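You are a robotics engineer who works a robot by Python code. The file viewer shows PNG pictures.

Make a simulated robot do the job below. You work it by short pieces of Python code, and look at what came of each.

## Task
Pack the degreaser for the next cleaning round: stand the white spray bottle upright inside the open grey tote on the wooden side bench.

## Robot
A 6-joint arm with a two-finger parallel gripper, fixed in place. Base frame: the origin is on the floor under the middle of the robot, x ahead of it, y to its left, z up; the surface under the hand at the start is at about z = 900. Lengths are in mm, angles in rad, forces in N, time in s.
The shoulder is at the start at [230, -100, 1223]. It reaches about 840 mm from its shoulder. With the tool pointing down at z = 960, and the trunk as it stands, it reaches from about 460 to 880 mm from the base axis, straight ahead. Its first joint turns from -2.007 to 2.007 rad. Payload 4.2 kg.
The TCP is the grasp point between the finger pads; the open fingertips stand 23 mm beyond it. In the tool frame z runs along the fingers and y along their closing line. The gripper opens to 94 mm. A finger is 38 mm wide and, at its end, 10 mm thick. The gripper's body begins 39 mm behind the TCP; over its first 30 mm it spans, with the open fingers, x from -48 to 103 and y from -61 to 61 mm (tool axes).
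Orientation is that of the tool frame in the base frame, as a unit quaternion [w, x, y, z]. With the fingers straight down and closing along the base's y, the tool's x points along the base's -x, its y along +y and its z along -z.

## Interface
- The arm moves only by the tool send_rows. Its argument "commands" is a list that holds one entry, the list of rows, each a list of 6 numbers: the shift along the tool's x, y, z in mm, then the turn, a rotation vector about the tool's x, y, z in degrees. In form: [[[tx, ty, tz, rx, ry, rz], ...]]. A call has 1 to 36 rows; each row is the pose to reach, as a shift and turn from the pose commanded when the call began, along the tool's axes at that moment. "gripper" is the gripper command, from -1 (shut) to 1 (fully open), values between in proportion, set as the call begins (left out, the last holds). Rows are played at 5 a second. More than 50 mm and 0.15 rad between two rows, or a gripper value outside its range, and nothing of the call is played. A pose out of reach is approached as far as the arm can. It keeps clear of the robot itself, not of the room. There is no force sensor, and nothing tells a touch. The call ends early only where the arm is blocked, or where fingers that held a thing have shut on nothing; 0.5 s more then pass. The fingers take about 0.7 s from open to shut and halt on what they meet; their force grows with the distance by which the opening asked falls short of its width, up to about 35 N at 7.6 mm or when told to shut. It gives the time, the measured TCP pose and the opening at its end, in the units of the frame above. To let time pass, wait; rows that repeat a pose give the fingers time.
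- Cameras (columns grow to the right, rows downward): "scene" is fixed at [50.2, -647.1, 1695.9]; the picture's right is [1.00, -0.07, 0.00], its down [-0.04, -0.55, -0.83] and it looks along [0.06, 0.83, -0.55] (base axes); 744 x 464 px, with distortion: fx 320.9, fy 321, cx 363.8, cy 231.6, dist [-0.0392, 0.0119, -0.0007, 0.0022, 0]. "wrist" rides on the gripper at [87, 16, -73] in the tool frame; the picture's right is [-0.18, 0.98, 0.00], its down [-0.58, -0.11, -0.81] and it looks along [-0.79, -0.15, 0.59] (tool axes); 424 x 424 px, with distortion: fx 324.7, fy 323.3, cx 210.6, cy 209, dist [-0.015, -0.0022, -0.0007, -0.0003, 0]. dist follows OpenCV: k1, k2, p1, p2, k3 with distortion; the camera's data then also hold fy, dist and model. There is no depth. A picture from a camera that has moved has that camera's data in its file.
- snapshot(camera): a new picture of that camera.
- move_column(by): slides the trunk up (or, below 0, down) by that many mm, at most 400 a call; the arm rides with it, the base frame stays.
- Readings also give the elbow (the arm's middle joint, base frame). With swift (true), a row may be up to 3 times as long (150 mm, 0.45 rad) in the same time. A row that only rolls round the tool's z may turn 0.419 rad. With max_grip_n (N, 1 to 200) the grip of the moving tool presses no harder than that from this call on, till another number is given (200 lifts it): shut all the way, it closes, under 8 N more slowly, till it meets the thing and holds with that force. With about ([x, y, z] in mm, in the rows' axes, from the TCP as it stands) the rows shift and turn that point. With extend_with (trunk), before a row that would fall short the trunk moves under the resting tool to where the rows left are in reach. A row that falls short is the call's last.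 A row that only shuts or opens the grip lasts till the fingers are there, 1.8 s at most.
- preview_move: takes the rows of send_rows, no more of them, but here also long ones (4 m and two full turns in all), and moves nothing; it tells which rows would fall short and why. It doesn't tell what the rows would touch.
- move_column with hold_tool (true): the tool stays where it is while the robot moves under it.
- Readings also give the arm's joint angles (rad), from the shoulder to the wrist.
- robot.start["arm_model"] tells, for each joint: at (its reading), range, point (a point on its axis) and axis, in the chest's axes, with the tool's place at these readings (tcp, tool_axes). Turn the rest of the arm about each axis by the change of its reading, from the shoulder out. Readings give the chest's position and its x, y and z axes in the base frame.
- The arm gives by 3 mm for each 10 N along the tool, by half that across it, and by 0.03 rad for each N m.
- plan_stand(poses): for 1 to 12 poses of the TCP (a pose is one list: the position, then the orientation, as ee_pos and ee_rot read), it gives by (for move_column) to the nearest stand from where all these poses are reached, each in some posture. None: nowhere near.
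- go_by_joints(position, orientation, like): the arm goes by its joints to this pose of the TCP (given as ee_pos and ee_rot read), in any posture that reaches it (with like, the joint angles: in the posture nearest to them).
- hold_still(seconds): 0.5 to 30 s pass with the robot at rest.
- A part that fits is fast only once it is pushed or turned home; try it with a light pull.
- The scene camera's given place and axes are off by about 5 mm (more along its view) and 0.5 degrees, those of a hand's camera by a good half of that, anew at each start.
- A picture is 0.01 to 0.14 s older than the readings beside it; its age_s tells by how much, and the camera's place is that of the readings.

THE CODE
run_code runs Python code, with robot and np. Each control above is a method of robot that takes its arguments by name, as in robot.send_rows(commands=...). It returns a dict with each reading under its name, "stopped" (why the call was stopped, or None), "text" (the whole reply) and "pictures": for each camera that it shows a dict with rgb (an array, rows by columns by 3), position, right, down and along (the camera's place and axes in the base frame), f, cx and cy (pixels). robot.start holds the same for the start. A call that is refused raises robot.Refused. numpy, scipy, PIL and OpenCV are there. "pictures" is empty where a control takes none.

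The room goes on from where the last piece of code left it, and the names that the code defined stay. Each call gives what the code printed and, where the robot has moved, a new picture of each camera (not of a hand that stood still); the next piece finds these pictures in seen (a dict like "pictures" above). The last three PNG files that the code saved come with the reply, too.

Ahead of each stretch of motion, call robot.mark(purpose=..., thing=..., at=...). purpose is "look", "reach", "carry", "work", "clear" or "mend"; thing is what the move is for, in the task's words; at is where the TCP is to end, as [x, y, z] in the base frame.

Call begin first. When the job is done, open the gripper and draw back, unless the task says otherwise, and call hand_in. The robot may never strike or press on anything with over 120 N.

Request:
begin()

```text
The code runs in /workdir/runs/start0.
t: 0.0
ee_pos: [502.2, 31.9, 1264.2]
ee_rot: [0.0, 0.0, 1.0, 0.0]
opening: 94.4
joint angles: [-0.452, -0.049, 0.0, 2.178, 0.0, 1.012, 0.45]
elbow: [248.2, -90.9, 1576.5]
trunk travel left (down, up): [-818.0, 172.0]
chest position: [230.0, -0.6, 1223.6]
chest axes: [[1.0, 0.0002, 0.0], [-0.0002, 1.0, 0.0], [0.0, 0.0, 1.0]]
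at 0 s; pictures: scene, wrist
```

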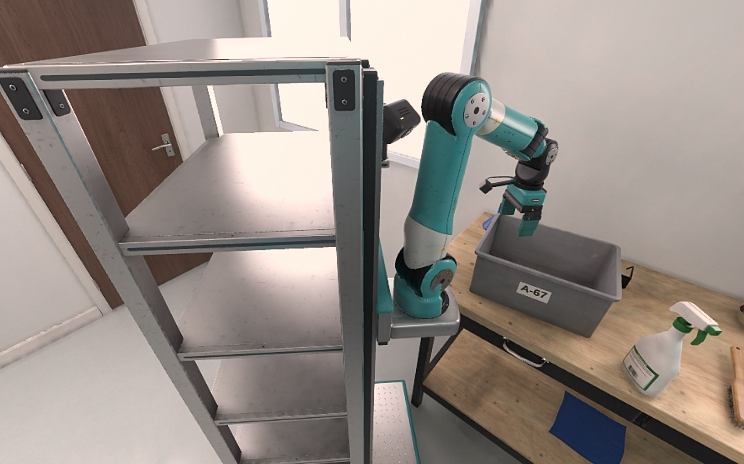

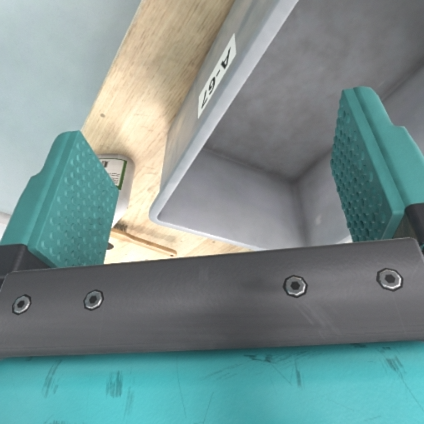

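```python
import cv2, json
from PIL import Image
s=robot.start
print({k:v for k,v in s.items() if k not in('pictures','text')})
for n,p in s['pictures'].items():
    print(n,{k:v for k,v in p.items() if k!='rgb'})
im=s['pictures']['scene']['rgb']
Image.fromarray(im[170:464,430:744]).resize((314*4,294*4),Image.BICUBIC).save('a.png')
Image.fromarray(im[280:420,600:744]).resize((144*8,140*8),Image.BICUBIC).save('b.png')
Image.fromarray(s['pictures']['wrist']['rgb']).resize((424*3,424*3),Image.BICUBIC).save('c.png')
```

```text
{'stopped': None, 't': 0.0, 'ee_pos': [502.2, 31.9, 1264.2], 'ee_rot': [0.0, 0.0, 1.0, 0.0], 'opening': 94.4, 'joint angles': [-0.452, -0.049, 0.0, 2.178, 0.0, 1.012, 0.45], 'elbow': [248.2, -90.9, 1576.5], 'trunk travel left (down, up)': [-818.0, 172.0], 'chest position': [230.0, -0.6, 1223.6], 'chest axes': [[1.0, 0.0002, 0.0], [-0.0002, 1.0, 0.0], [0.0, 0.0, 1.0]], 'arm_model': {'at': [-0.45117, -0.04904, 0.0, 2.17817, 0.0, 1.01247, 0.45099], 'range': [[-1.95477, 1.95477], [-0.31416, 2.70526], [0.0, 0.0], [0.03491, 2.56563], [-1.46608, 1.46608], [-2.00713, 2.00713], [-3.00197, 3.00197]], 'point': [[0.0, -100.0, -99.9], [-0.1, -99.9, 0.1], [-4.7, -102.2, 104.9], [17.3, -91.5, 351.2], [213.5, 3.5, 258.2], [271.5, 31.7, 217.9], [271.5, 31.7, 147.9]], 'axis': [[0.0, 0.0, -1.0], [-0.4361, 0.8999, -0.0001], [0.0, 0.0, 0.0], [-0.4361, 0.8999, -0.0001], [-0.4768, -0.2311, -0.8481], [-0.4361, 0.8999, 0.0], [0.0, 0.0, -1.0]], 'slides': [False, False, False, False, False, False, False], 'tcp': [271.5, 31.7, 40.9], 'tool_axes': [[-1.0, -0.0002, 0.0], [-0.0002, 1.0, 0.0], [0.0, 0.0, -1.0]]}}
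scene {'position': array([  50.2, -647.1, 1695.9]), 'right': array([ 0.9974, -0.0723,  0.    ]), 'down': array([-0.04  , -0.5523, -0.8327]), 'along': array([ 0.0602,  0.8305, -0.5538]), 'f': 320.9, 'cx': 363.8, 'cy': 231.6, 'fy': 321.0, 'dist': array([-0.0392,  0.0119, -0.0007,  0.0022,  0.    ]), 'model': 'radial', 'age_s': 0.095}
wrist {'position': array([ 414.1,   49. , 1337.7]), 'right': array([1.844e-01, 9.829e-01, 1.000e-04]), 'down': array([ 0.5814, -0.1092,  0.8062]), 'along': array([ 0.7924, -0.1486, -0.5916]), 'f': 324.7, 'cx': 210.6, 'cy': 209.0, 'fy': 323.3, 'dist': array([-0.015 , -0.0022, -0.0007, -0.0003,  0.    ]), 'model': 'radial', 'age_s': 0.021}
at 0 s; pictures: a.png, b.png, c.png
```

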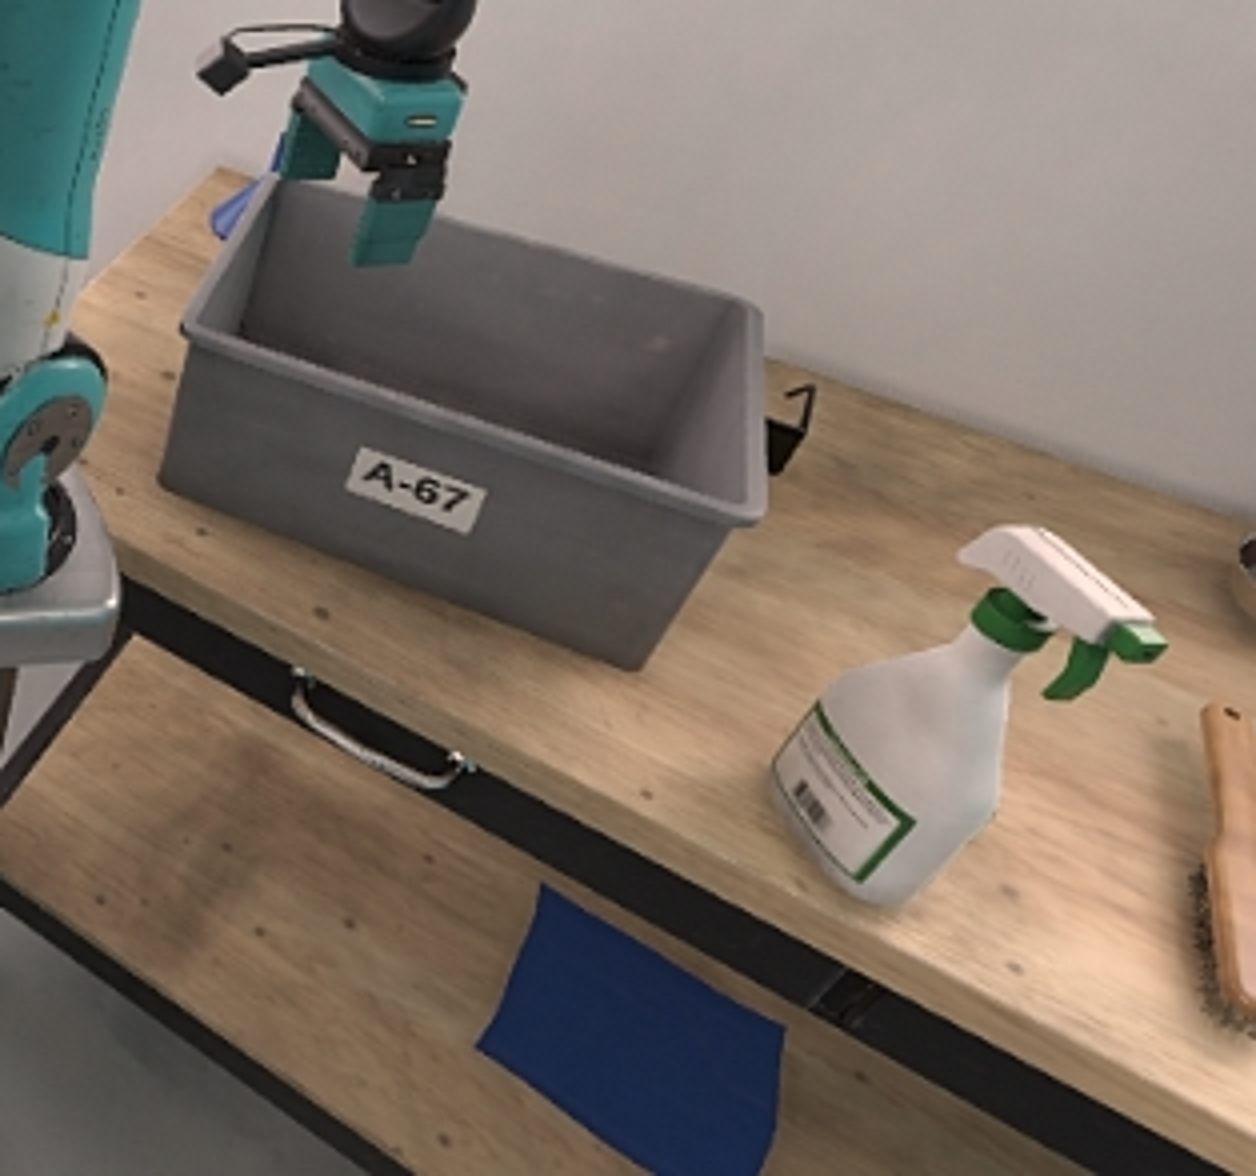

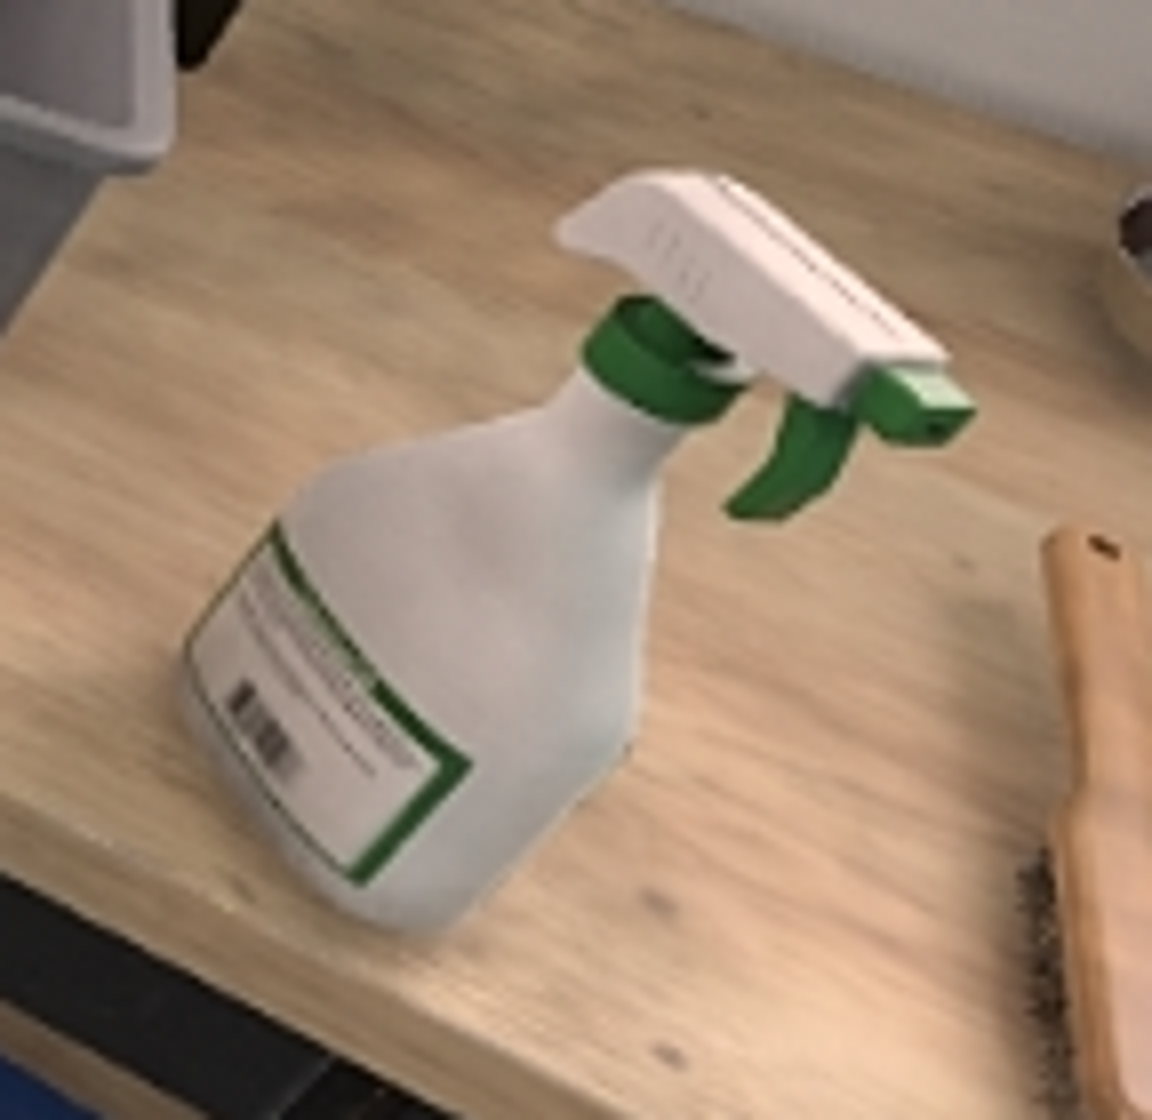

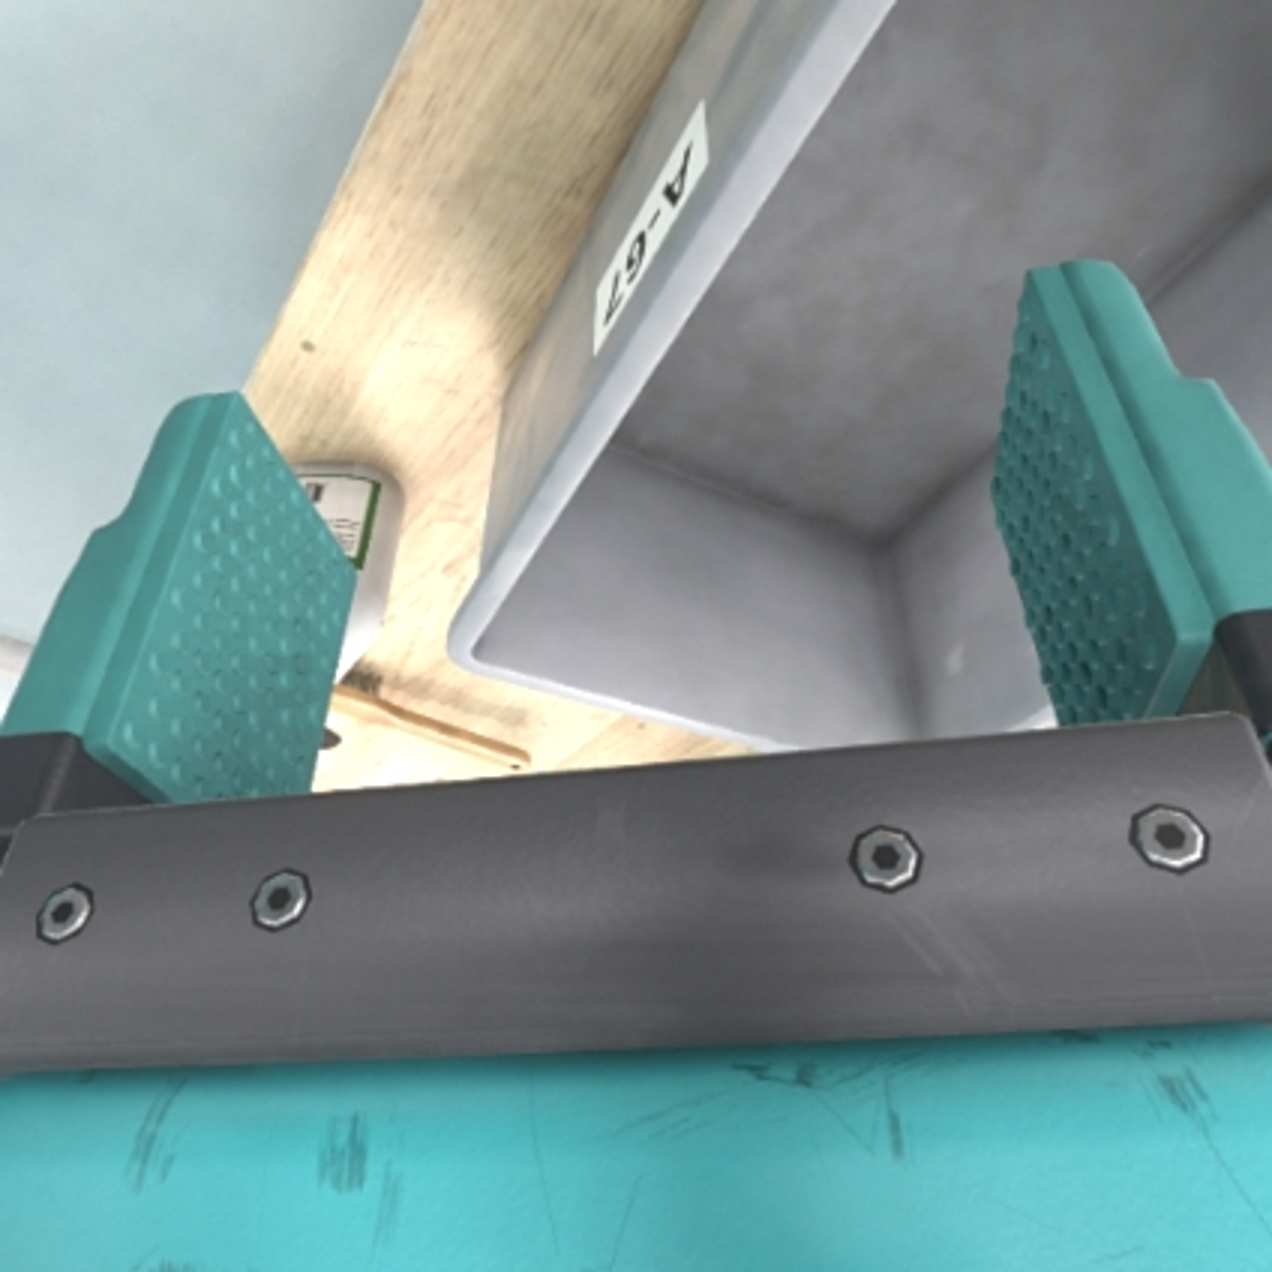

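```python
from scipy.spatial.transform import Rotation as Rot
np.set_printoptions(precision=1,suppress=True)
def K(p): return np.array([[p['f'],0,p['cx']],[0,p['fy'],p['cy']],[0,0,1]])
def ray(p,u,v):
    x,y=cv2.undistortPoints(np.array([[[u,v]]],float),K(p),np.array(p['dist']))[0,0]
    d=x*p['right']+y*p['down']+p['along']
    return np.array(p['position'],float),d/np.linalg.norm(d)
def onz(p,u,v,z):
    o,d=ray(p,u,v); return o+d*(z-o[2])/d[2]
def tri(*obs):
    A=np.zeros((3,3));b=np.zeros(3);rs=[]
    for p,u,v in obs:
        o,d=ray(p,u,v);M=np.eye(3)-np.outer(d,d);A+=M;b+=M@o;rs.append((o,M))
    X=np.linalg.solve(A,b)
    return X,[round(float(np.linalg.norm(M@(X-o))),1) for o,M in rs]
def proj(p,X):
    X=np.atleast_2d(X).astype(float)-p['position']
    c=np.stack([X@p['right'],X@p['down'],X@p['along']],1)
    return cv2.projectPoints(c,np.zeros(3),np.zeros(3),K(p),np.array(p['dist']))[0][:,0]
S0=s['pictures']['scene'];W0=s['pictures']['wrist']
a=lambda x,y:(S0,430+(x+.5)/4-.5,170+(y+.5)/4-.5)
b=lambda x,y:(S0,600+(x+.5)/8-.5,280+(y+.5)/8-.5)
c=lambda x,y:(W0,(x+.5)/3-.5,(y+.5)/3-.5)
print('label TL',tri(a(360,447),c(708,163)))
print('label BL',tri(a(346,487),c(704,99)))
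print('label TR',tri(a(488,490),c(594,357)))
print('label BR',tri(a(470,535),c(596,290)))
print('rim inner near right',tri(a(748,504),c(472,654)))
print('bottle label TL',tri(b(277,520),c(361,570)))
print('bottle label BL',tri(b(184,655),c(381,481)))
print('brush hole',tri(b(1103,546),c(517,765)))
print('knot',tri(a(646,793),c(307,346)))
for n,q in dict(toteFL=a(160,483),toteFR=a(637,671),botL=b(180,710),botR=b(420,935),edge1=a(120,540),edge2=a(1256,1130),corner=a(218,167),back=a(1240,512)).items():
    print(n,onz(*q,900))
```

```text
label TL (array([ 578.4,   43. , 1030.2]), [1.1, 1.1])
label BL (array([578.8,  43.5, 987.4]), [0.6, 0.6])
label TR (array([ 648.9,  -10.3, 1030.4]), [0.5, 0.5])
label BR (array([650.4, -10.9, 984.3]), [0.3, 0.3])
rim inner near right (array([ 764.6,  -91.5, 1084.5]), [3.0, 3.0])
bottle label TL (array([ 796.5, -176.7,  990.7]), [0.4, 0.4])
bottle label BL (array([ 798.6, -177.6,  918.5]), [0.8, 0.8])
brush hole (array([1117.9, -182.2,  946.1]), [2.3, 2.3])
knot (array([ 705.9, -182.9,  908.3]), [0.2, 0.2])
toteFL [481.2 146.5 900. ]
toteFR [773.3 -80.1 900. ]
botL [ 798.1 -186.8  900. ]
botR [ 816.3 -268.5  900. ]
edge1 [424.4  83.  900. ]
edge2 [ 914.1 -401.7  900. ]
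corner [745.4 683.9 900. ]
back [1410.5   35.2  900. ]
at 0 s; pictures: none, as the robot has not moved
```

```python
for z in (1075,1085):
  print(z)
  for n,q in dict(FL=a(180,328),FR=a(765,520),BR=a(762,303),BL=a(268,170)).items():
    print(n,onz(*q,z))
print('label')
print(onz(*b(277,520),990),onz(*b(471,765),990),onz(*b(184,655),918),onz(*b(360,887),918))
for z in (1080,1090,1100,1110,1120): print('collar',z,onz(*b(665,365),z))
for z in (1130,1140,1150,1160,1170): print('top',z,onz(*b(690,175),z),onz(*b(905,358),z), onz(*b(935,428),z-12),onz(*b(556,235),z-25))
Image.fromarray(im[292:362,660:730]).resize((70*16,70*16),Image.LANCZOS).save('b.png')
```

```text
1075
FL [ 463.1  142.7 1075. ]
FR [ 781.1  -95.5 1075. ]
BR [ 962.4  138.8 1075. ]
BL [ 638.8  382.2 1075. ]
1085
FL [ 456.5  130.  1085. ]
FR [ 769.4 -104.4 1085. ]
BR [ 947.7  126.1 1085. ]
BL [ 629.4  365.6 1085. ]
label
[ 796.7 -176.4  990. ] [ 787.9 -263.7  990. ] [ 798.  -177.6  918. ] [ 792.6 -260.9  918. ]
collar 1080 [ 864.4 -193.8 1080. ]
collar 1090 [ 851.2 -201.1 1090. ]
collar 1100 [ 838.  -208.5 1100. ]
collar 1110 [ 824.8 -215.8 1110. ]
collar 1120 [ 811.6 -223.2 1120. ]
top 1130 [ 871.9 -163.4 1130. ] [ 868.6 -233.8 1130. ] [ 870.  -248.5 1118. ] [ 843.1 -162.2 1105. ]
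top 1140 [ 857.4 -171.9 1140. ] [ 854.1 -241.1 1140. ] [ 855.8 -255.4 1128. ] [ 829.7 -170.4 1115. ]
top 1150 [ 842.9 -180.5 1150. ] [ 839.6 -248.4 1150. ] [ 841.6 -262.3 1138. ] [ 816.3 -178.6 1125. ]
top 1160 [ 828.4 -189.  1160. ] [ 825.2 -255.7 1160. ] [ 827.4 -269.2 1148. ] [ 802.9 -186.8 1135. ]
top 1170 [ 813.9 -197.6 1170. ] [ 810.7 -263.  1170. ] [ 813.2 -276.1 1158. ] [ 789.5 -195.  1145. ]
at 0 s; pictures: b.png
```

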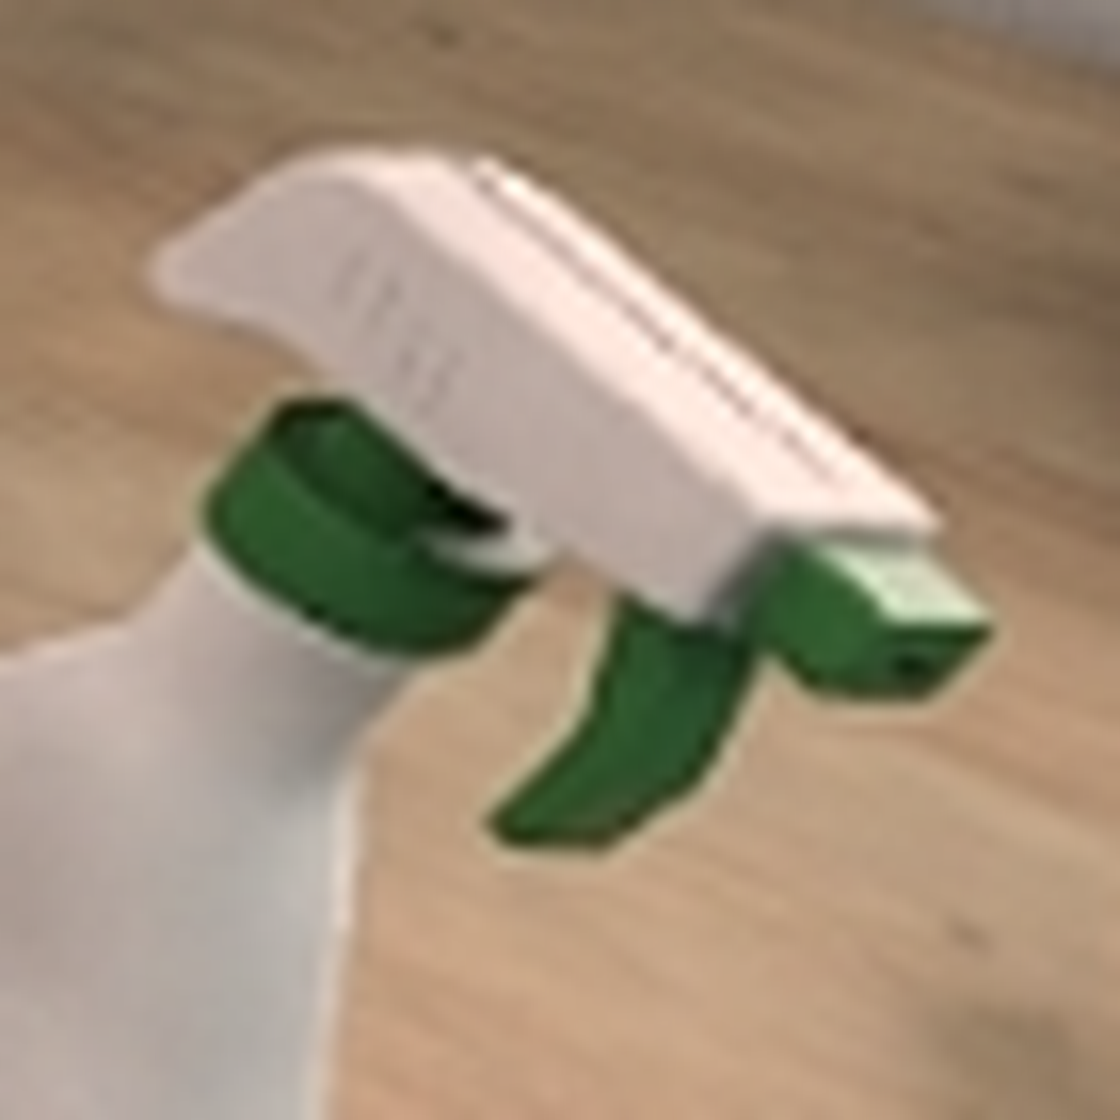

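```python
def Rdown(phi):
    p=np.radians(phi);x=np.array([np.cos(p),np.sin(p),0]);z=np.array([0,0,-1.]);return np.stack([x,np.cross(z,x),z],1)
def quat(R):
    q=Rot.from_matrix(R).as_quat();return [q[3],q[0],q[1],q[2]]
cmd=[np.array(s['ee_pos']),180.]
def rows(poses):
    R0=Rdown(cmd[1]);out=[]
    for P,ph in poses:
        out.append([float(v) for v in np.r_[R0.T@(np.array(P)-cmd[0]),np.degrees(Rot.from_matrix(R0.T@Rdown(ph)).as_rotvec())]])
    return [out]
def go(poses,**k):
    r=robot.send_rows(commands=rows(poses),**k)
    cmd[0]=np.array(poses[-1][0],float);cmd[1]=poses[-1][1]
    print(r['text']);return r
def ease(n,r=.25):
    t=(np.arange(n)+.5)/n;v=np.minimum(1,np.minimum(t,1-t)/r);return np.cumsum(v)/v.sum()
P0=cmd[0].copy();P1=np.array([816,-208,1228.]);Pc=np.array([780,-180,1275.])
path1=[((1-u)**2*P0+2*u*(1-u)*Pc+u*u*P1,180-93*u) for u in ease(16)]
print(max(np.linalg.norm(path1[i+1][0]-path1[i][0]) for i in range(15)))
print(robot.preview_move(commands=rows(path1))['text'])
q=quat(Rdown(87))
print(robot.plan_stand(poses=[[820,-220,1140]+q,[820,-220,1300]+q,[790,-170,1365]+q,[705,135,1365]+q,[705,135,1145]+q])['text'])
print(robot.preview_move(commands=rows([(P1,87),([820,-220,1140],87),([820,-220,1290],87),([800,-200,1340],87),([780,-170,1365],87),([705,135,1365],87),([705,135,1145],87)]))['text'])
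w=cv2.resize(W0['rgb'],None,fx=2,fy=2,interpolation=cv2.INTER_CUBIC).copy()
for t in np.linspace(0,6.28,40):
    u,v=proj(W0,[705+60*np.cos(t),130+60*np.sin(t),905])[0];cv2.circle(w,(int(2*u),int(2*v)),2,(255,0,0),-1)
Image.fromarray(w).save('c.png')
```

```text
47.68423118033911
every row is in reach
by: 100.0
every row is in reach
at 0 s; pictures: scene, wrist, c.png
```

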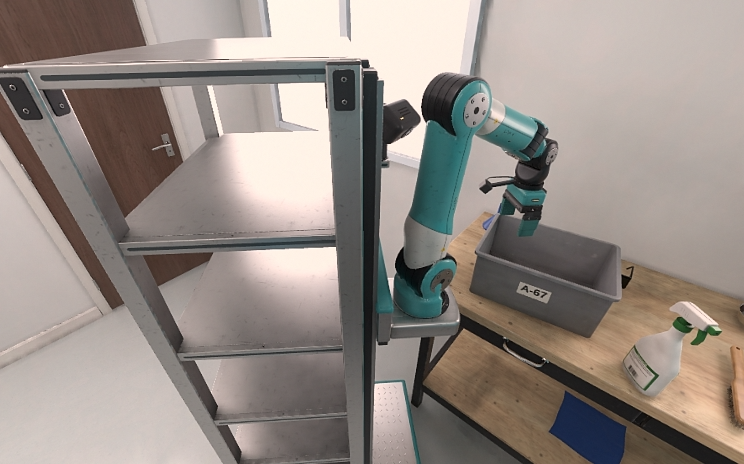

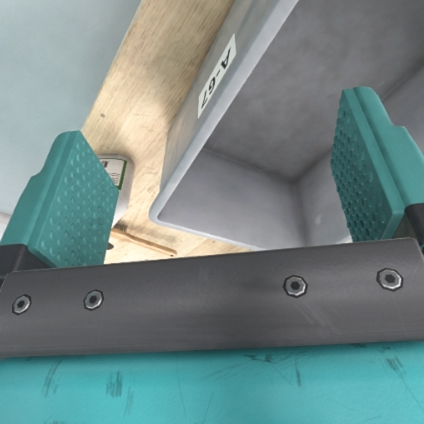

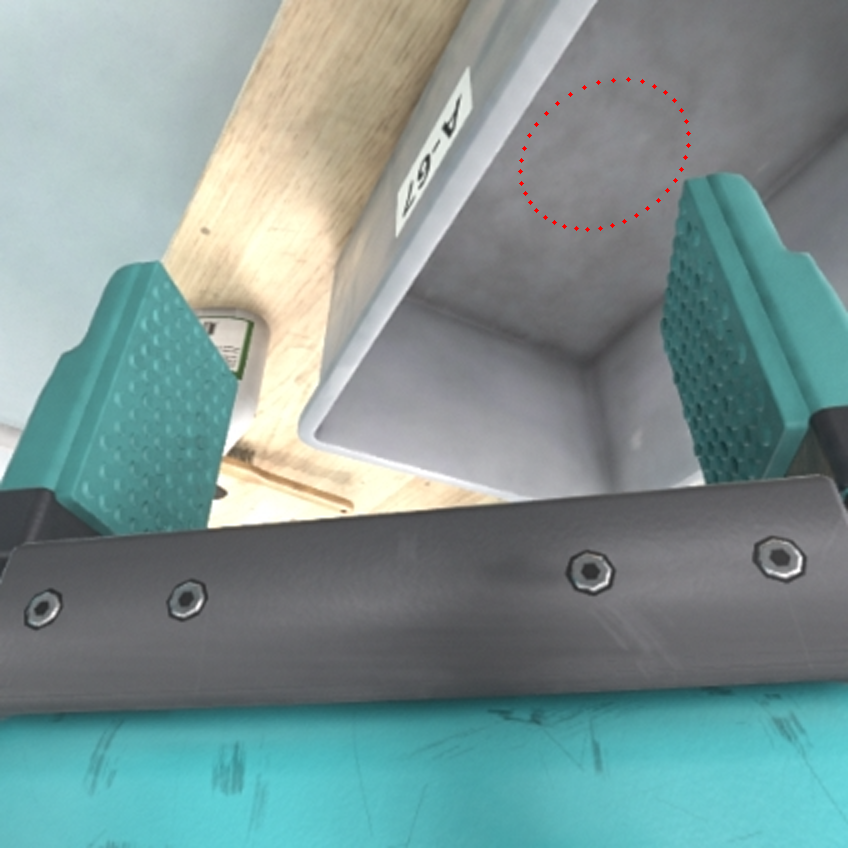

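```python
robot.mark(purpose="reach",thing="white spray bottle",at=[816,-208,1228])
r=go(path1,gripper=1)
W1=robot.snapshot(camera='wrist')['pictures']['wrist'];S1=robot.snapshot(camera='scene')['pictures']['scene']
Image.fromarray(W1['rgb']).resize((424*3,424*3),Image.BICUBIC).save('c.png')
Image.fromarray(S1['rgb'][170:464,430:744]).resize((314*4,294*4),Image.BICUBIC).save('a.png')
```

```text
t: 3.5
ee_pos: [814.7, -209.3, 1228.3]
ee_rot: [-0.001, 0.724, 0.689, 0.0]
opening: 94.4
joint angles: [0.183, 0.834, 0.0, 0.935, -0.005, 1.372, 1.443]
elbow: [510.1, -154.1, 1429.4]
joints allow a turn about the tool's z of: [1.571, -4.363]
trunk travel left (down, up): [-818.0, 172.0]
chest position: [229.9, -0.7, 1223.6]
chest axes: [[1.0, 0.0, 0.0], [0.0, 1.0, 0.0001], [0.0, -0.0001, 1.0]]
at 4 s; pictures: scene, wrist, c.png, a.png
```

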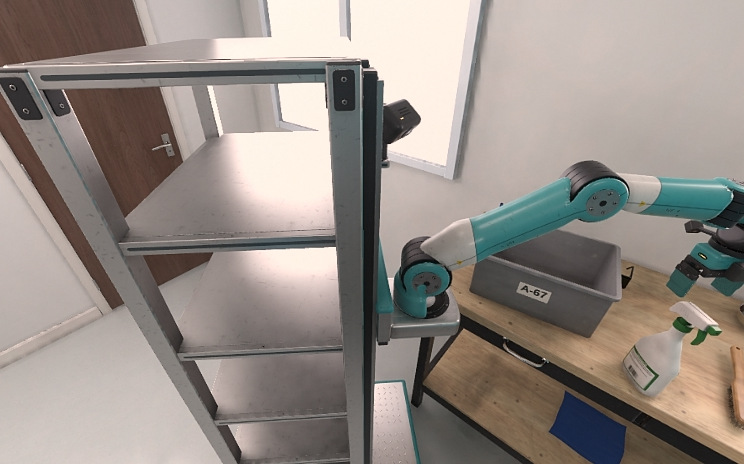

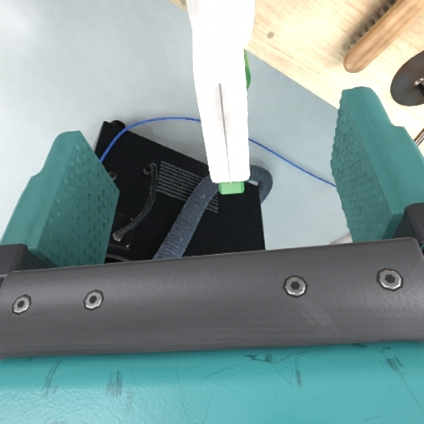

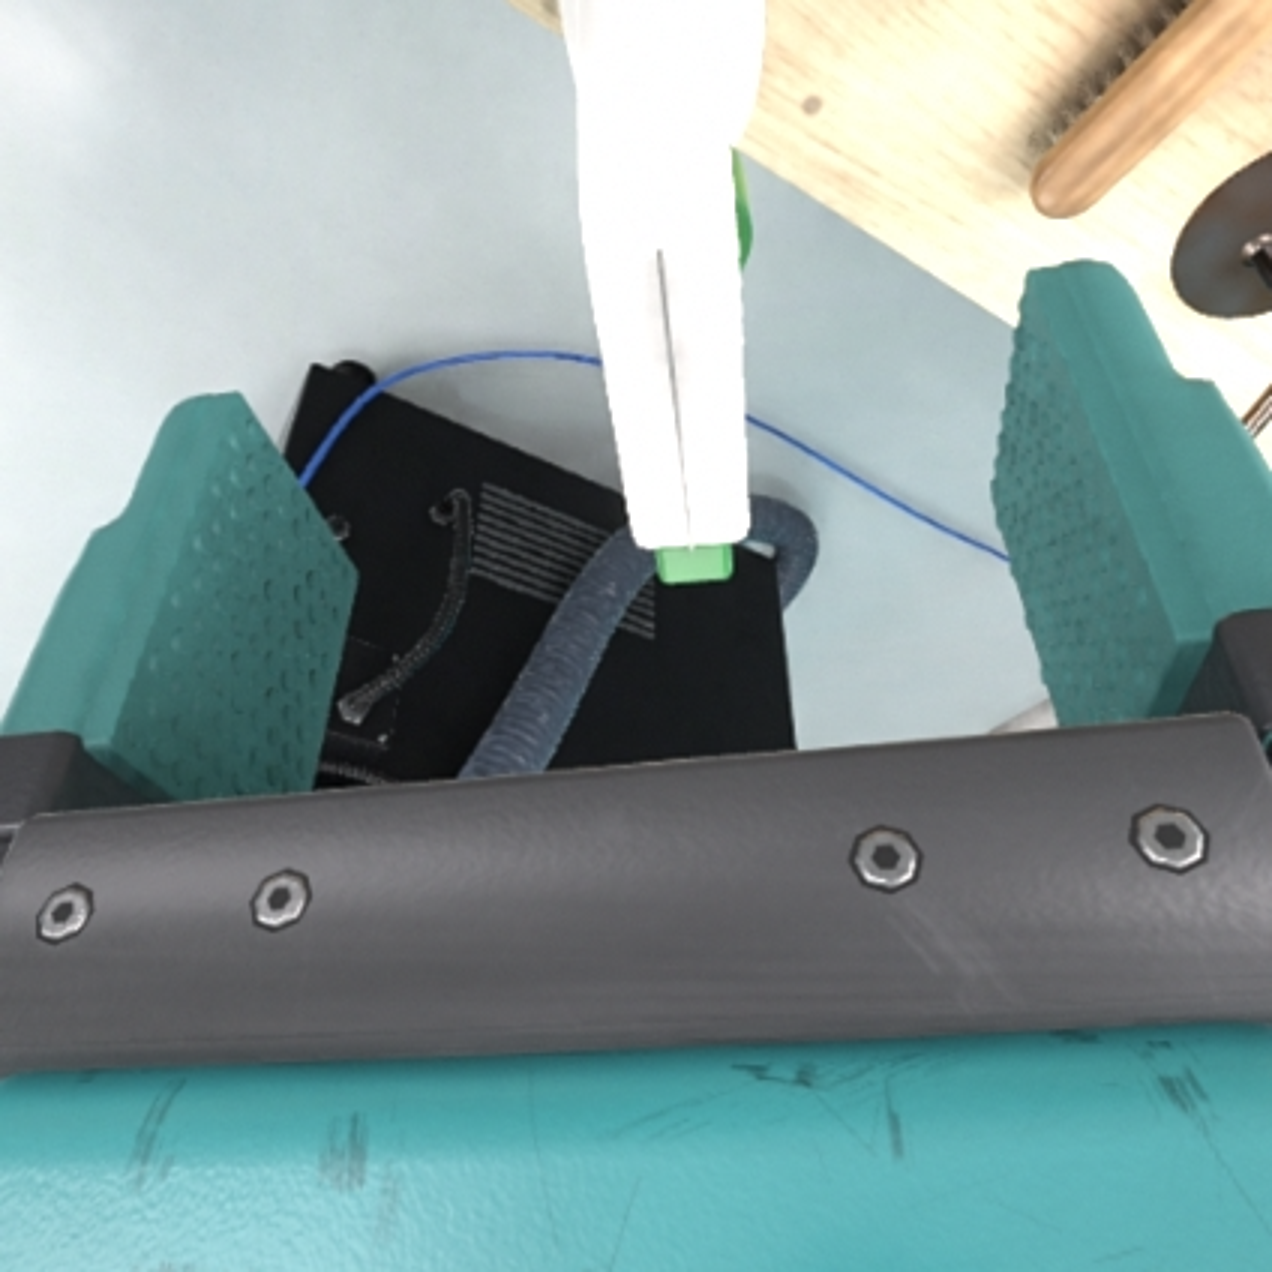

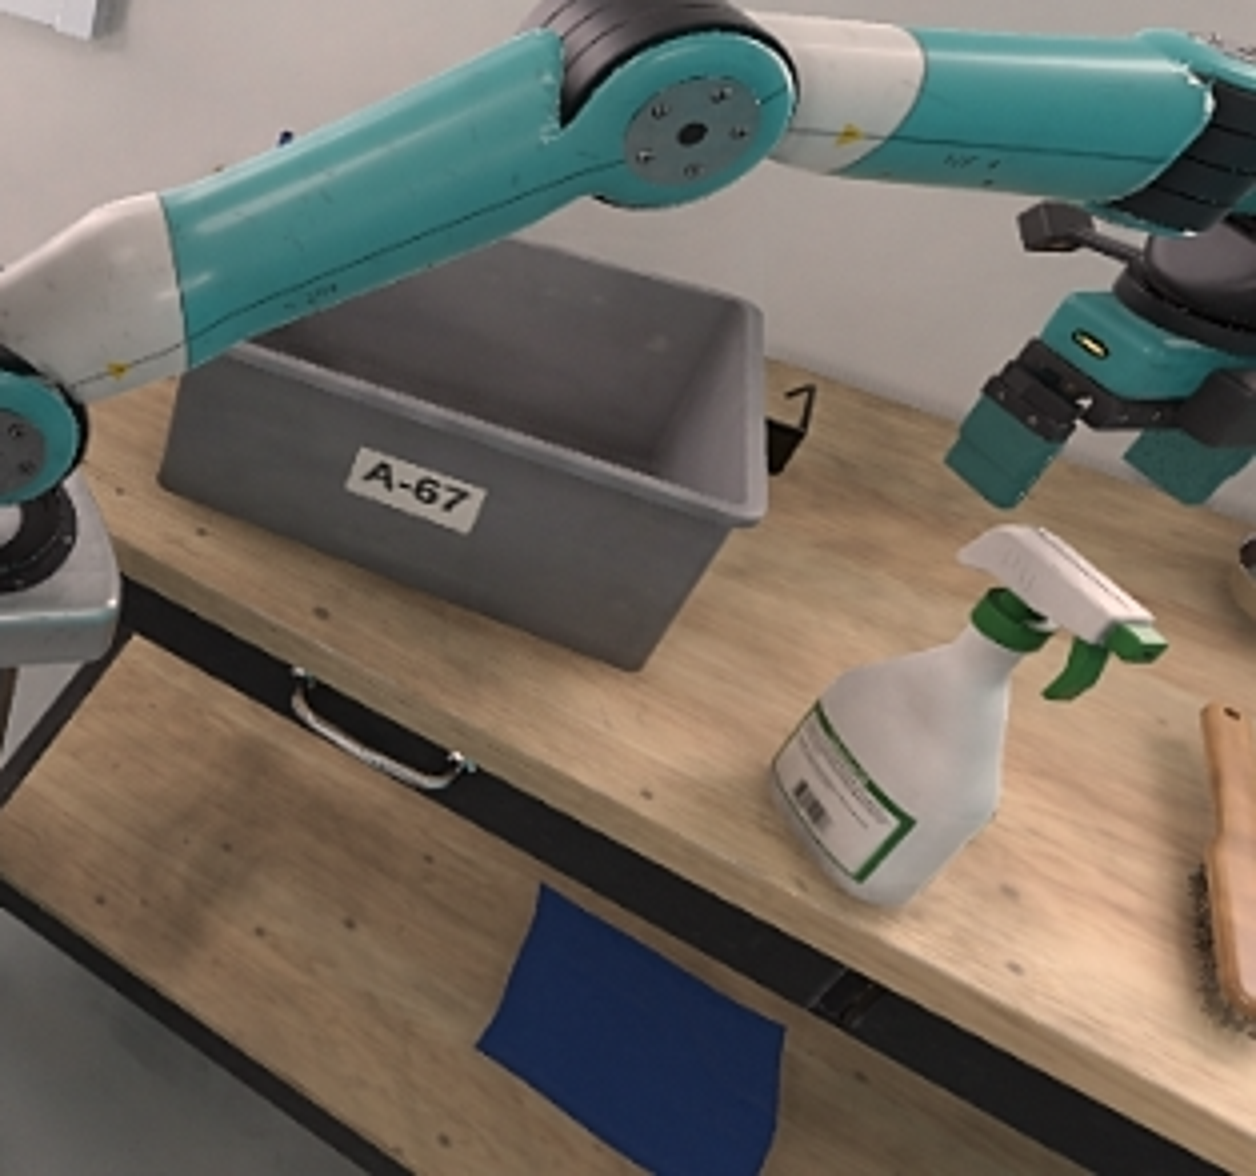

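```python
e=lambda x,y:(S0,660+(x+.5)/16-.5,292+(y+.5)/16-.5)
c1=lambda x,y:(W1,(x+.5)/3-.5,(y+.5)/3-.5)
print('front L',tri(e(765,525),c1(636,548)))
print('front R',tri(e(942,522),c1(748,540)))
print('noz L',tri(e(893,622),c1(664,584)))
print('noz R',tri(e(990,622),c1(730,579)))
print('seam start',tri(e(468,168),c1(660,250)))
print('knot',tri(b(668,1053),c1(812,104)))
for z in (1160,1165,1170):
    A=onz(*c1(660,250),z);B=onz(*c1(692,546),z);print(z,A,B,np.degrees(np.arctan2(*(A-B)[[1,0]])), np.linalg.norm(onz(*c1(588,280),z-4)-onz(*c1(742,270),z-4)))
for z in (1105,1110,1115,1120): print('collar',z,onz(*e(370,525),z),onz(*c1(752,225),z))
print('finger tips in scene', (proj(S1,[r['ee_pos']+Rdown(87)@np.array([x,y,23]) for x in (19,-19) for y in (-57,-47,47,57)])-[430,170]+.5)*4)
print('finger tips in wrist', (proj(W1,[r['ee_pos']+Rdown(87)@np.array([x,y,23]) for x in (19,-19) for y in (-47,47)])+.5)*3)
```

```text
front L (array([ 799.8, -263.7, 1171.6]), [1.9, 1.9])
front R (array([ 822.2, -265.6, 1172.5]), [1.9, 1.9])
noz L (array([ 802.7, -278.4, 1170.2]), [1.6, 1.6])
noz R (array([ 816.2, -279.3, 1170.1]), [2.3, 2.3])
seam start (array([ 819. , -201. , 1170.8]), [1.1, 1.1])
knot (array([ 857.7, -314.7,  907.9]), [3.5, 3.5])
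1160 [ 818.4 -208.8 1160. ] [ 809.8 -281.1 1160. ] 83.25905980242126 26.026018795019635
1165 [ 819.  -205.6 1165. ] [ 810.7 -275.5 1165. ] 83.25905980242126 25.130422828226017
1170 [ 819.6 -202.5 1170. ] [ 811.6 -269.8 1170. ] 83.25905980242123 24.234826861432502
collar 1105 [ 833.6 -209.8 1105. ] [ 832.6 -241.9 1105. ]
collar 1110 [ 826.9 -213.5 1110. ] [ 832.6 -238.8 1110. ]
collar 1115 [ 820.3 -217.2 1115. ] [ 832.7 -235.7 1115. ]
collar 1120 [ 813.7 -220.9 1120. ] [ 832.8 -232.6 1120. ]
finger tips in scene [[ 953.4  475.1]
 [ 970.7  474.7]
 [1133.6  471.4]
 [1151.   471.1]
 [1011.   525.1]
 [1029.1  524.7]
 [1200.3  521.2]
 [1218.6  520.9]]
finger tips in wrist [[ 245.2  394.8]
 [1023.3  275.2]
 [ 365.9  581.1]
 [ 987.9  505.9]]
at 4 s; pictures: none, as the robot has not moved
```

```python
def fix(o,d=(2.2,3.3)): return (o[0],o[1]+d[0],o[2]+d[1])
print('front L',tri(fix(e(765,525)),c1(636,548)))
print('front R',tri(fix(e(942,522)),c1(748,540)))
print('noz L',tri(fix(e(893,622)),c1(664,584)))
print('noz R',tri(fix(e(990,622)),c1(730,579)))
print('seam start',tri(fix(e(468,168)),c1(660,250)))
print('knot',tri(fix(b(668,1053)),c1(812,104)))
print('knot0',tri(fix(a(646,793)),c(307,346)))
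print('bottle label BL',tri(fix(b(184,655)),c(381,481)))
def onplane(o_,off=0):
    o,d=ray(*o_);n=Rdown(83.3)[:,1];Q=np.array([819,-205.6,0])+off*n
    return o+d*((Q-o)@n)/(d@n)
print('collar c',onplane(fix(e(370,525))),'tail',onplane(fix(e(150,270)),-8),'trigger tip',onplane(fix(e(490,830)),-6))
print('head side lower edge',onplane(fix(e(345,398)),-12),onplane(fix(e(500,515)),-12),onplane(fix(e(690,622)),-12))
print('head side upper edge',onplane(fix(e(370,185)),-12),onplane(fix(e(760,525)),-12))
print('label',onplane(fix(b(277,520)),-25),onplane(fix(b(471,765)),-25),onplane(fix(b(184,655)),-25),onplane(fix(b(360,887)),-25))
```

```text
front L (array([ 799.4, -269.2, 1168. ]), [0.7, 0.7])
front R (array([ 822.4, -271. , 1168.7]), [0.9, 0.9])
noz L (array([ 802.3, -283.9, 1166.7]), [0.6, 0.6])
noz R (array([ 816.2, -284.8, 1166.5]), [1.4, 1.4])
seam start (array([ 819.6, -205.8, 1165.9]), [0.9, 0.9])
knot (array([ 859.4, -319.1,  902.4]), [1.5, 1.5])
knot0 (array([ 712.3, -187.9,  899.4]), [0.5, 0.5])
bottle label BL (array([ 806.2, -182.2,  909.6]), [1.2, 1.2])
collar c [ 816.5 -226.6 1115.2] tail [ 813.1 -187.5 1125.4] trigger tip [ 805.9 -265.7 1099.6]
head side lower edge [ 805.1 -221.  1136.6] [ 802.3 -245.  1140.7] [ 799.4 -269.7 1149.3]
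head side upper edge [ 806.8 -206.2 1163.7] [ 799.6 -268.1 1166.7]
label [ 796.2 -185.5  988.5] [ 786.  -272.1  990. ] [ 795.9 -188.1  918.7] [ 786.  -272.1  923.5]
at 4 s; pictures: none, as the robot has not moved
```

```python
G=np.array([817.3,-226.5,1150.])
robot.mark(purpose="reach",thing="white spray bottle",at=G.tolist())
P0=cmd[0].copy();pp=[]
for u in ease(6,.35):
    w_=min(1,u*1.7);P=P0+(G-P0)*np.array([w_,w_,u]);pp.append((P,87-3.7*w_))
r=go(pp,gripper=0.4)
W2=robot.snapshot(camera='wrist')['pictures']['wrist']
Image.fromarray(W2['rgb']).resize((424*2,424*2),Image.BICUBIC).save('c.png')
if r['stopped'] is None:
    r=go([(G,83.3)],gripper=-1)
S2=robot.snapshot(camera='scene')['pictures']['scene'];W3=robot.snapshot(camera='wrist')['pictures']['wrist']
Image.fromarray(S2['rgb'][250:420,600:744]).resize((144*6,170*6),Image.BICUBIC).save('b.png')
```

```text
t: 5.2
ee_pos: [816.3, -227.2, 1148.9]
ee_rot: [-0.002, 0.747, 0.665, 0.001]
opening: 66.2
joint angles: [0.215, 0.909, 0.0, 1.049, -0.003, 1.187, 1.477]
elbow: [523.0, -163.2, 1405.4]
joints allow a turn about the tool's z of: [1.396, -4.363]
trunk travel left (down, up): [-818.0, 172.0]
chest position: [230.0, -0.7, 1223.6]
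chest axes: [[1.0, 0.0, 0.0], [0.0, 1.0, 0.0001], [0.0, -0.0001, 1.0]]
t: 5.9
ee_pos: [816.0, -226.7, 1149.2]
ee_rot: [0.001, 0.746, 0.665, 0.002]
opening: 24.0
joint angles: [0.215, 0.909, 0.0, 1.047, -0.003, 1.185, 1.477]
elbow: [522.8, -163.0, 1409.5]
joints allow a turn about the tool's z of: [1.396, -4.363]
trunk travel left (down, up): [-818.0, 172.0]
chest position: [230.0, -0.7, 1223.6]
chest axes: [[1.0, 0.0, 0.0], [0.0, 1.0, 0.0001], [0.0, -0.0001, 1.0]]
at 6 s; pictures: scene, wrist, c.png, b.png
```

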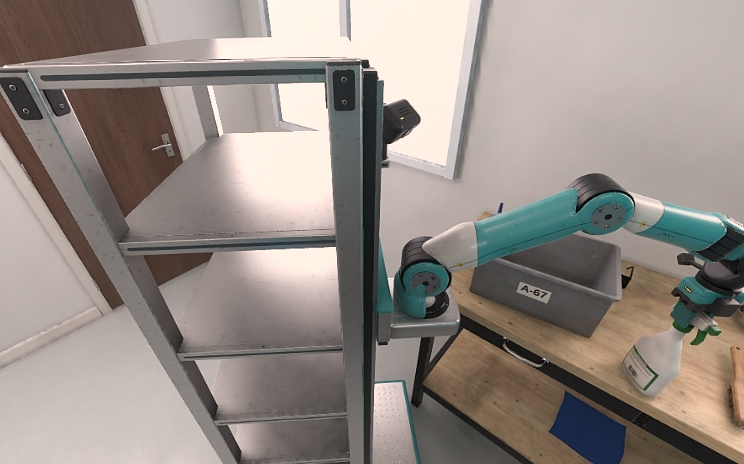

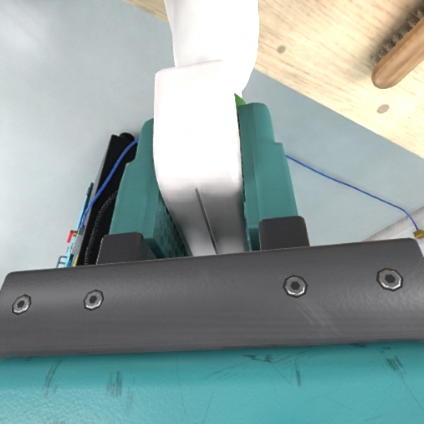

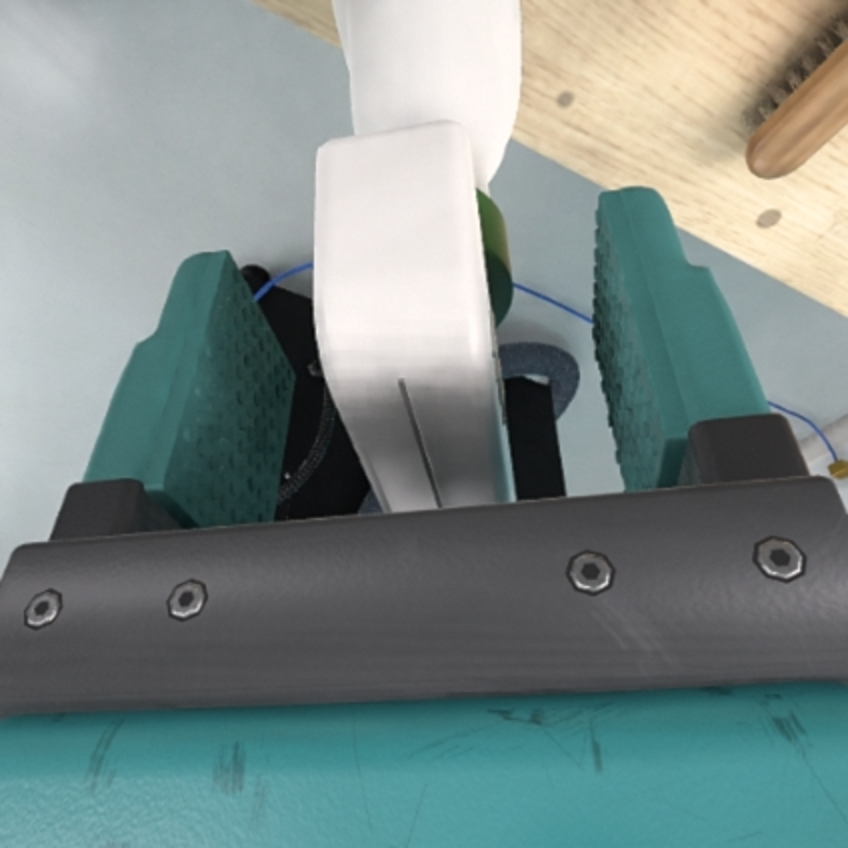

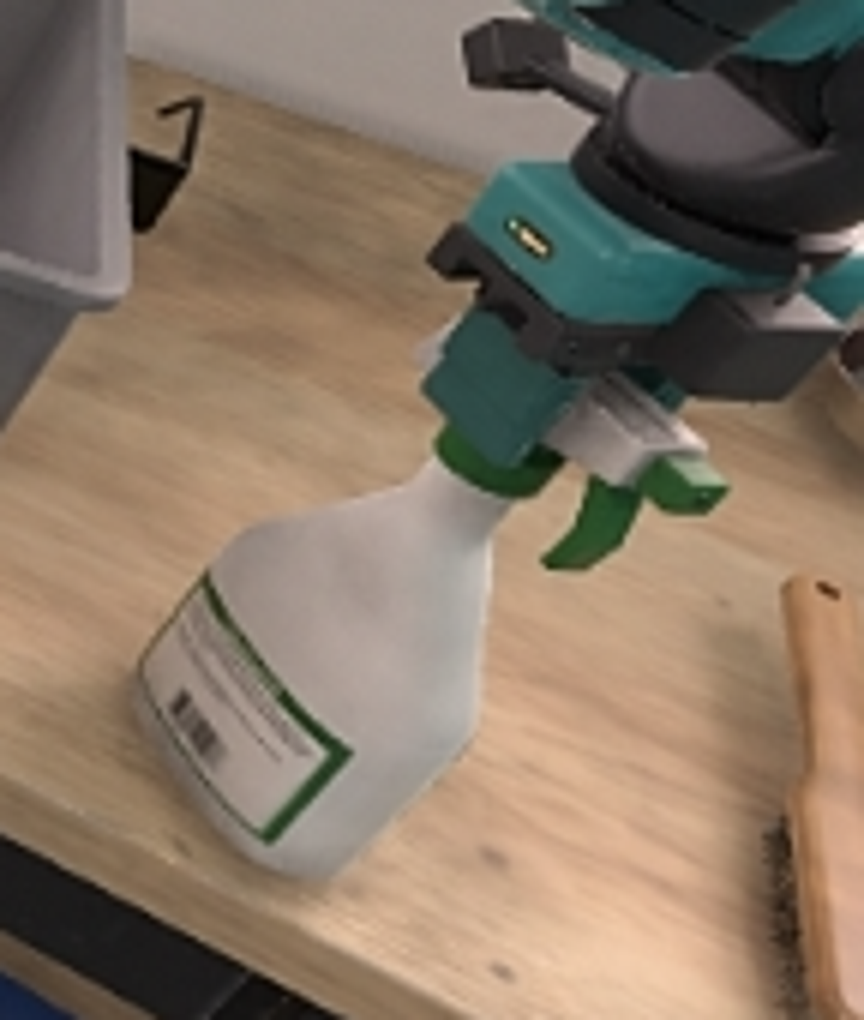

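```python
print(tri(fix(a(748,504)),c(472,654)))
cs=np.array([onz(*fix(q),1075) for q in (a(180,328),a(765,520),a(762,303),a(268,170))]);print(cs,cs.mean(0))
def bez(Ps,n,r=.25):
    from scipy.special import comb
    Ps=np.array(Ps,float);m=len(Ps)-1;t=np.linspace(0,1,400)[:,None]
    C=sum(comb(m,i)*t**i*(1-t)**(m-i)*Ps[i] for i in range(m+1))
    L=np.r_[0,np.cumsum(np.linalg.norm(np.diff(C,axis=0),axis=1))]
    return [np.array([np.interp(u*L[-1],L,C[:,k]) for k in range(3)]) for u in ease(n,r)]
lift=[(P,83.3) for P in bez([G,G+[0,0,130],[790,-226,1340],[760,-205,1368]],11,.35)]
pv=robot.preview_move(commands=rows(lift))['text'];print(pv)
if pv.startswith('every row'):
    robot.mark(purpose="carry",thing="white spray bottle",at=[760,-205,1368])
    r=go(lift)
    S3=robot.snapshot(camera='scene')['pictures']['scene'];W4=robot.snapshot(camera='wrist')['pictures']['wrist']
    Image.fromarray(np.hstack([W3['rgb'],W4['rgb']])).resize((424*4,424*2),Image.BICUBIC).save('c.png')
    Image.fromarray(S3['rgb'][120:414,430:744]).resize((314*4,294*4),Image.BICUBIC).save('a.png')
```

```text
(array([ 773. ,  -95.3, 1076.6]), [1.6, 1.6])
[[ 463.9  125.4 1075. ]
 [ 778.1 -107.4 1075. ]
 [ 956.1  120.8 1075. ]
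 [ 636.8  357.3 1075. ]] [ 708.7  124.  1075. ]
every row is in reach
t: 8.5
ee_pos: [761.8, -205.8, 1368.2]
ee_rot: [-0.001, 0.747, 0.665, 0.0]
opening: 24.0
joint angles: [0.194, 0.628, 0.0, 0.866, 0.023, 1.651, 1.47]
elbow: [461.5, -146.0, 1484.0]
joints allow a turn about the tool's z of: [1.571, -4.538]
trunk travel left (down, up): [-818.0, 172.0]
chest position: [230.2, -0.8, 1223.5]
chest axes: [[1.0, 0.0, -0.0003], [0.0, 1.0, 0.0002], [0.0003, -0.0002, 1.0]]
at 9 s; pictures: scene, wrist, c.png, a.png
```

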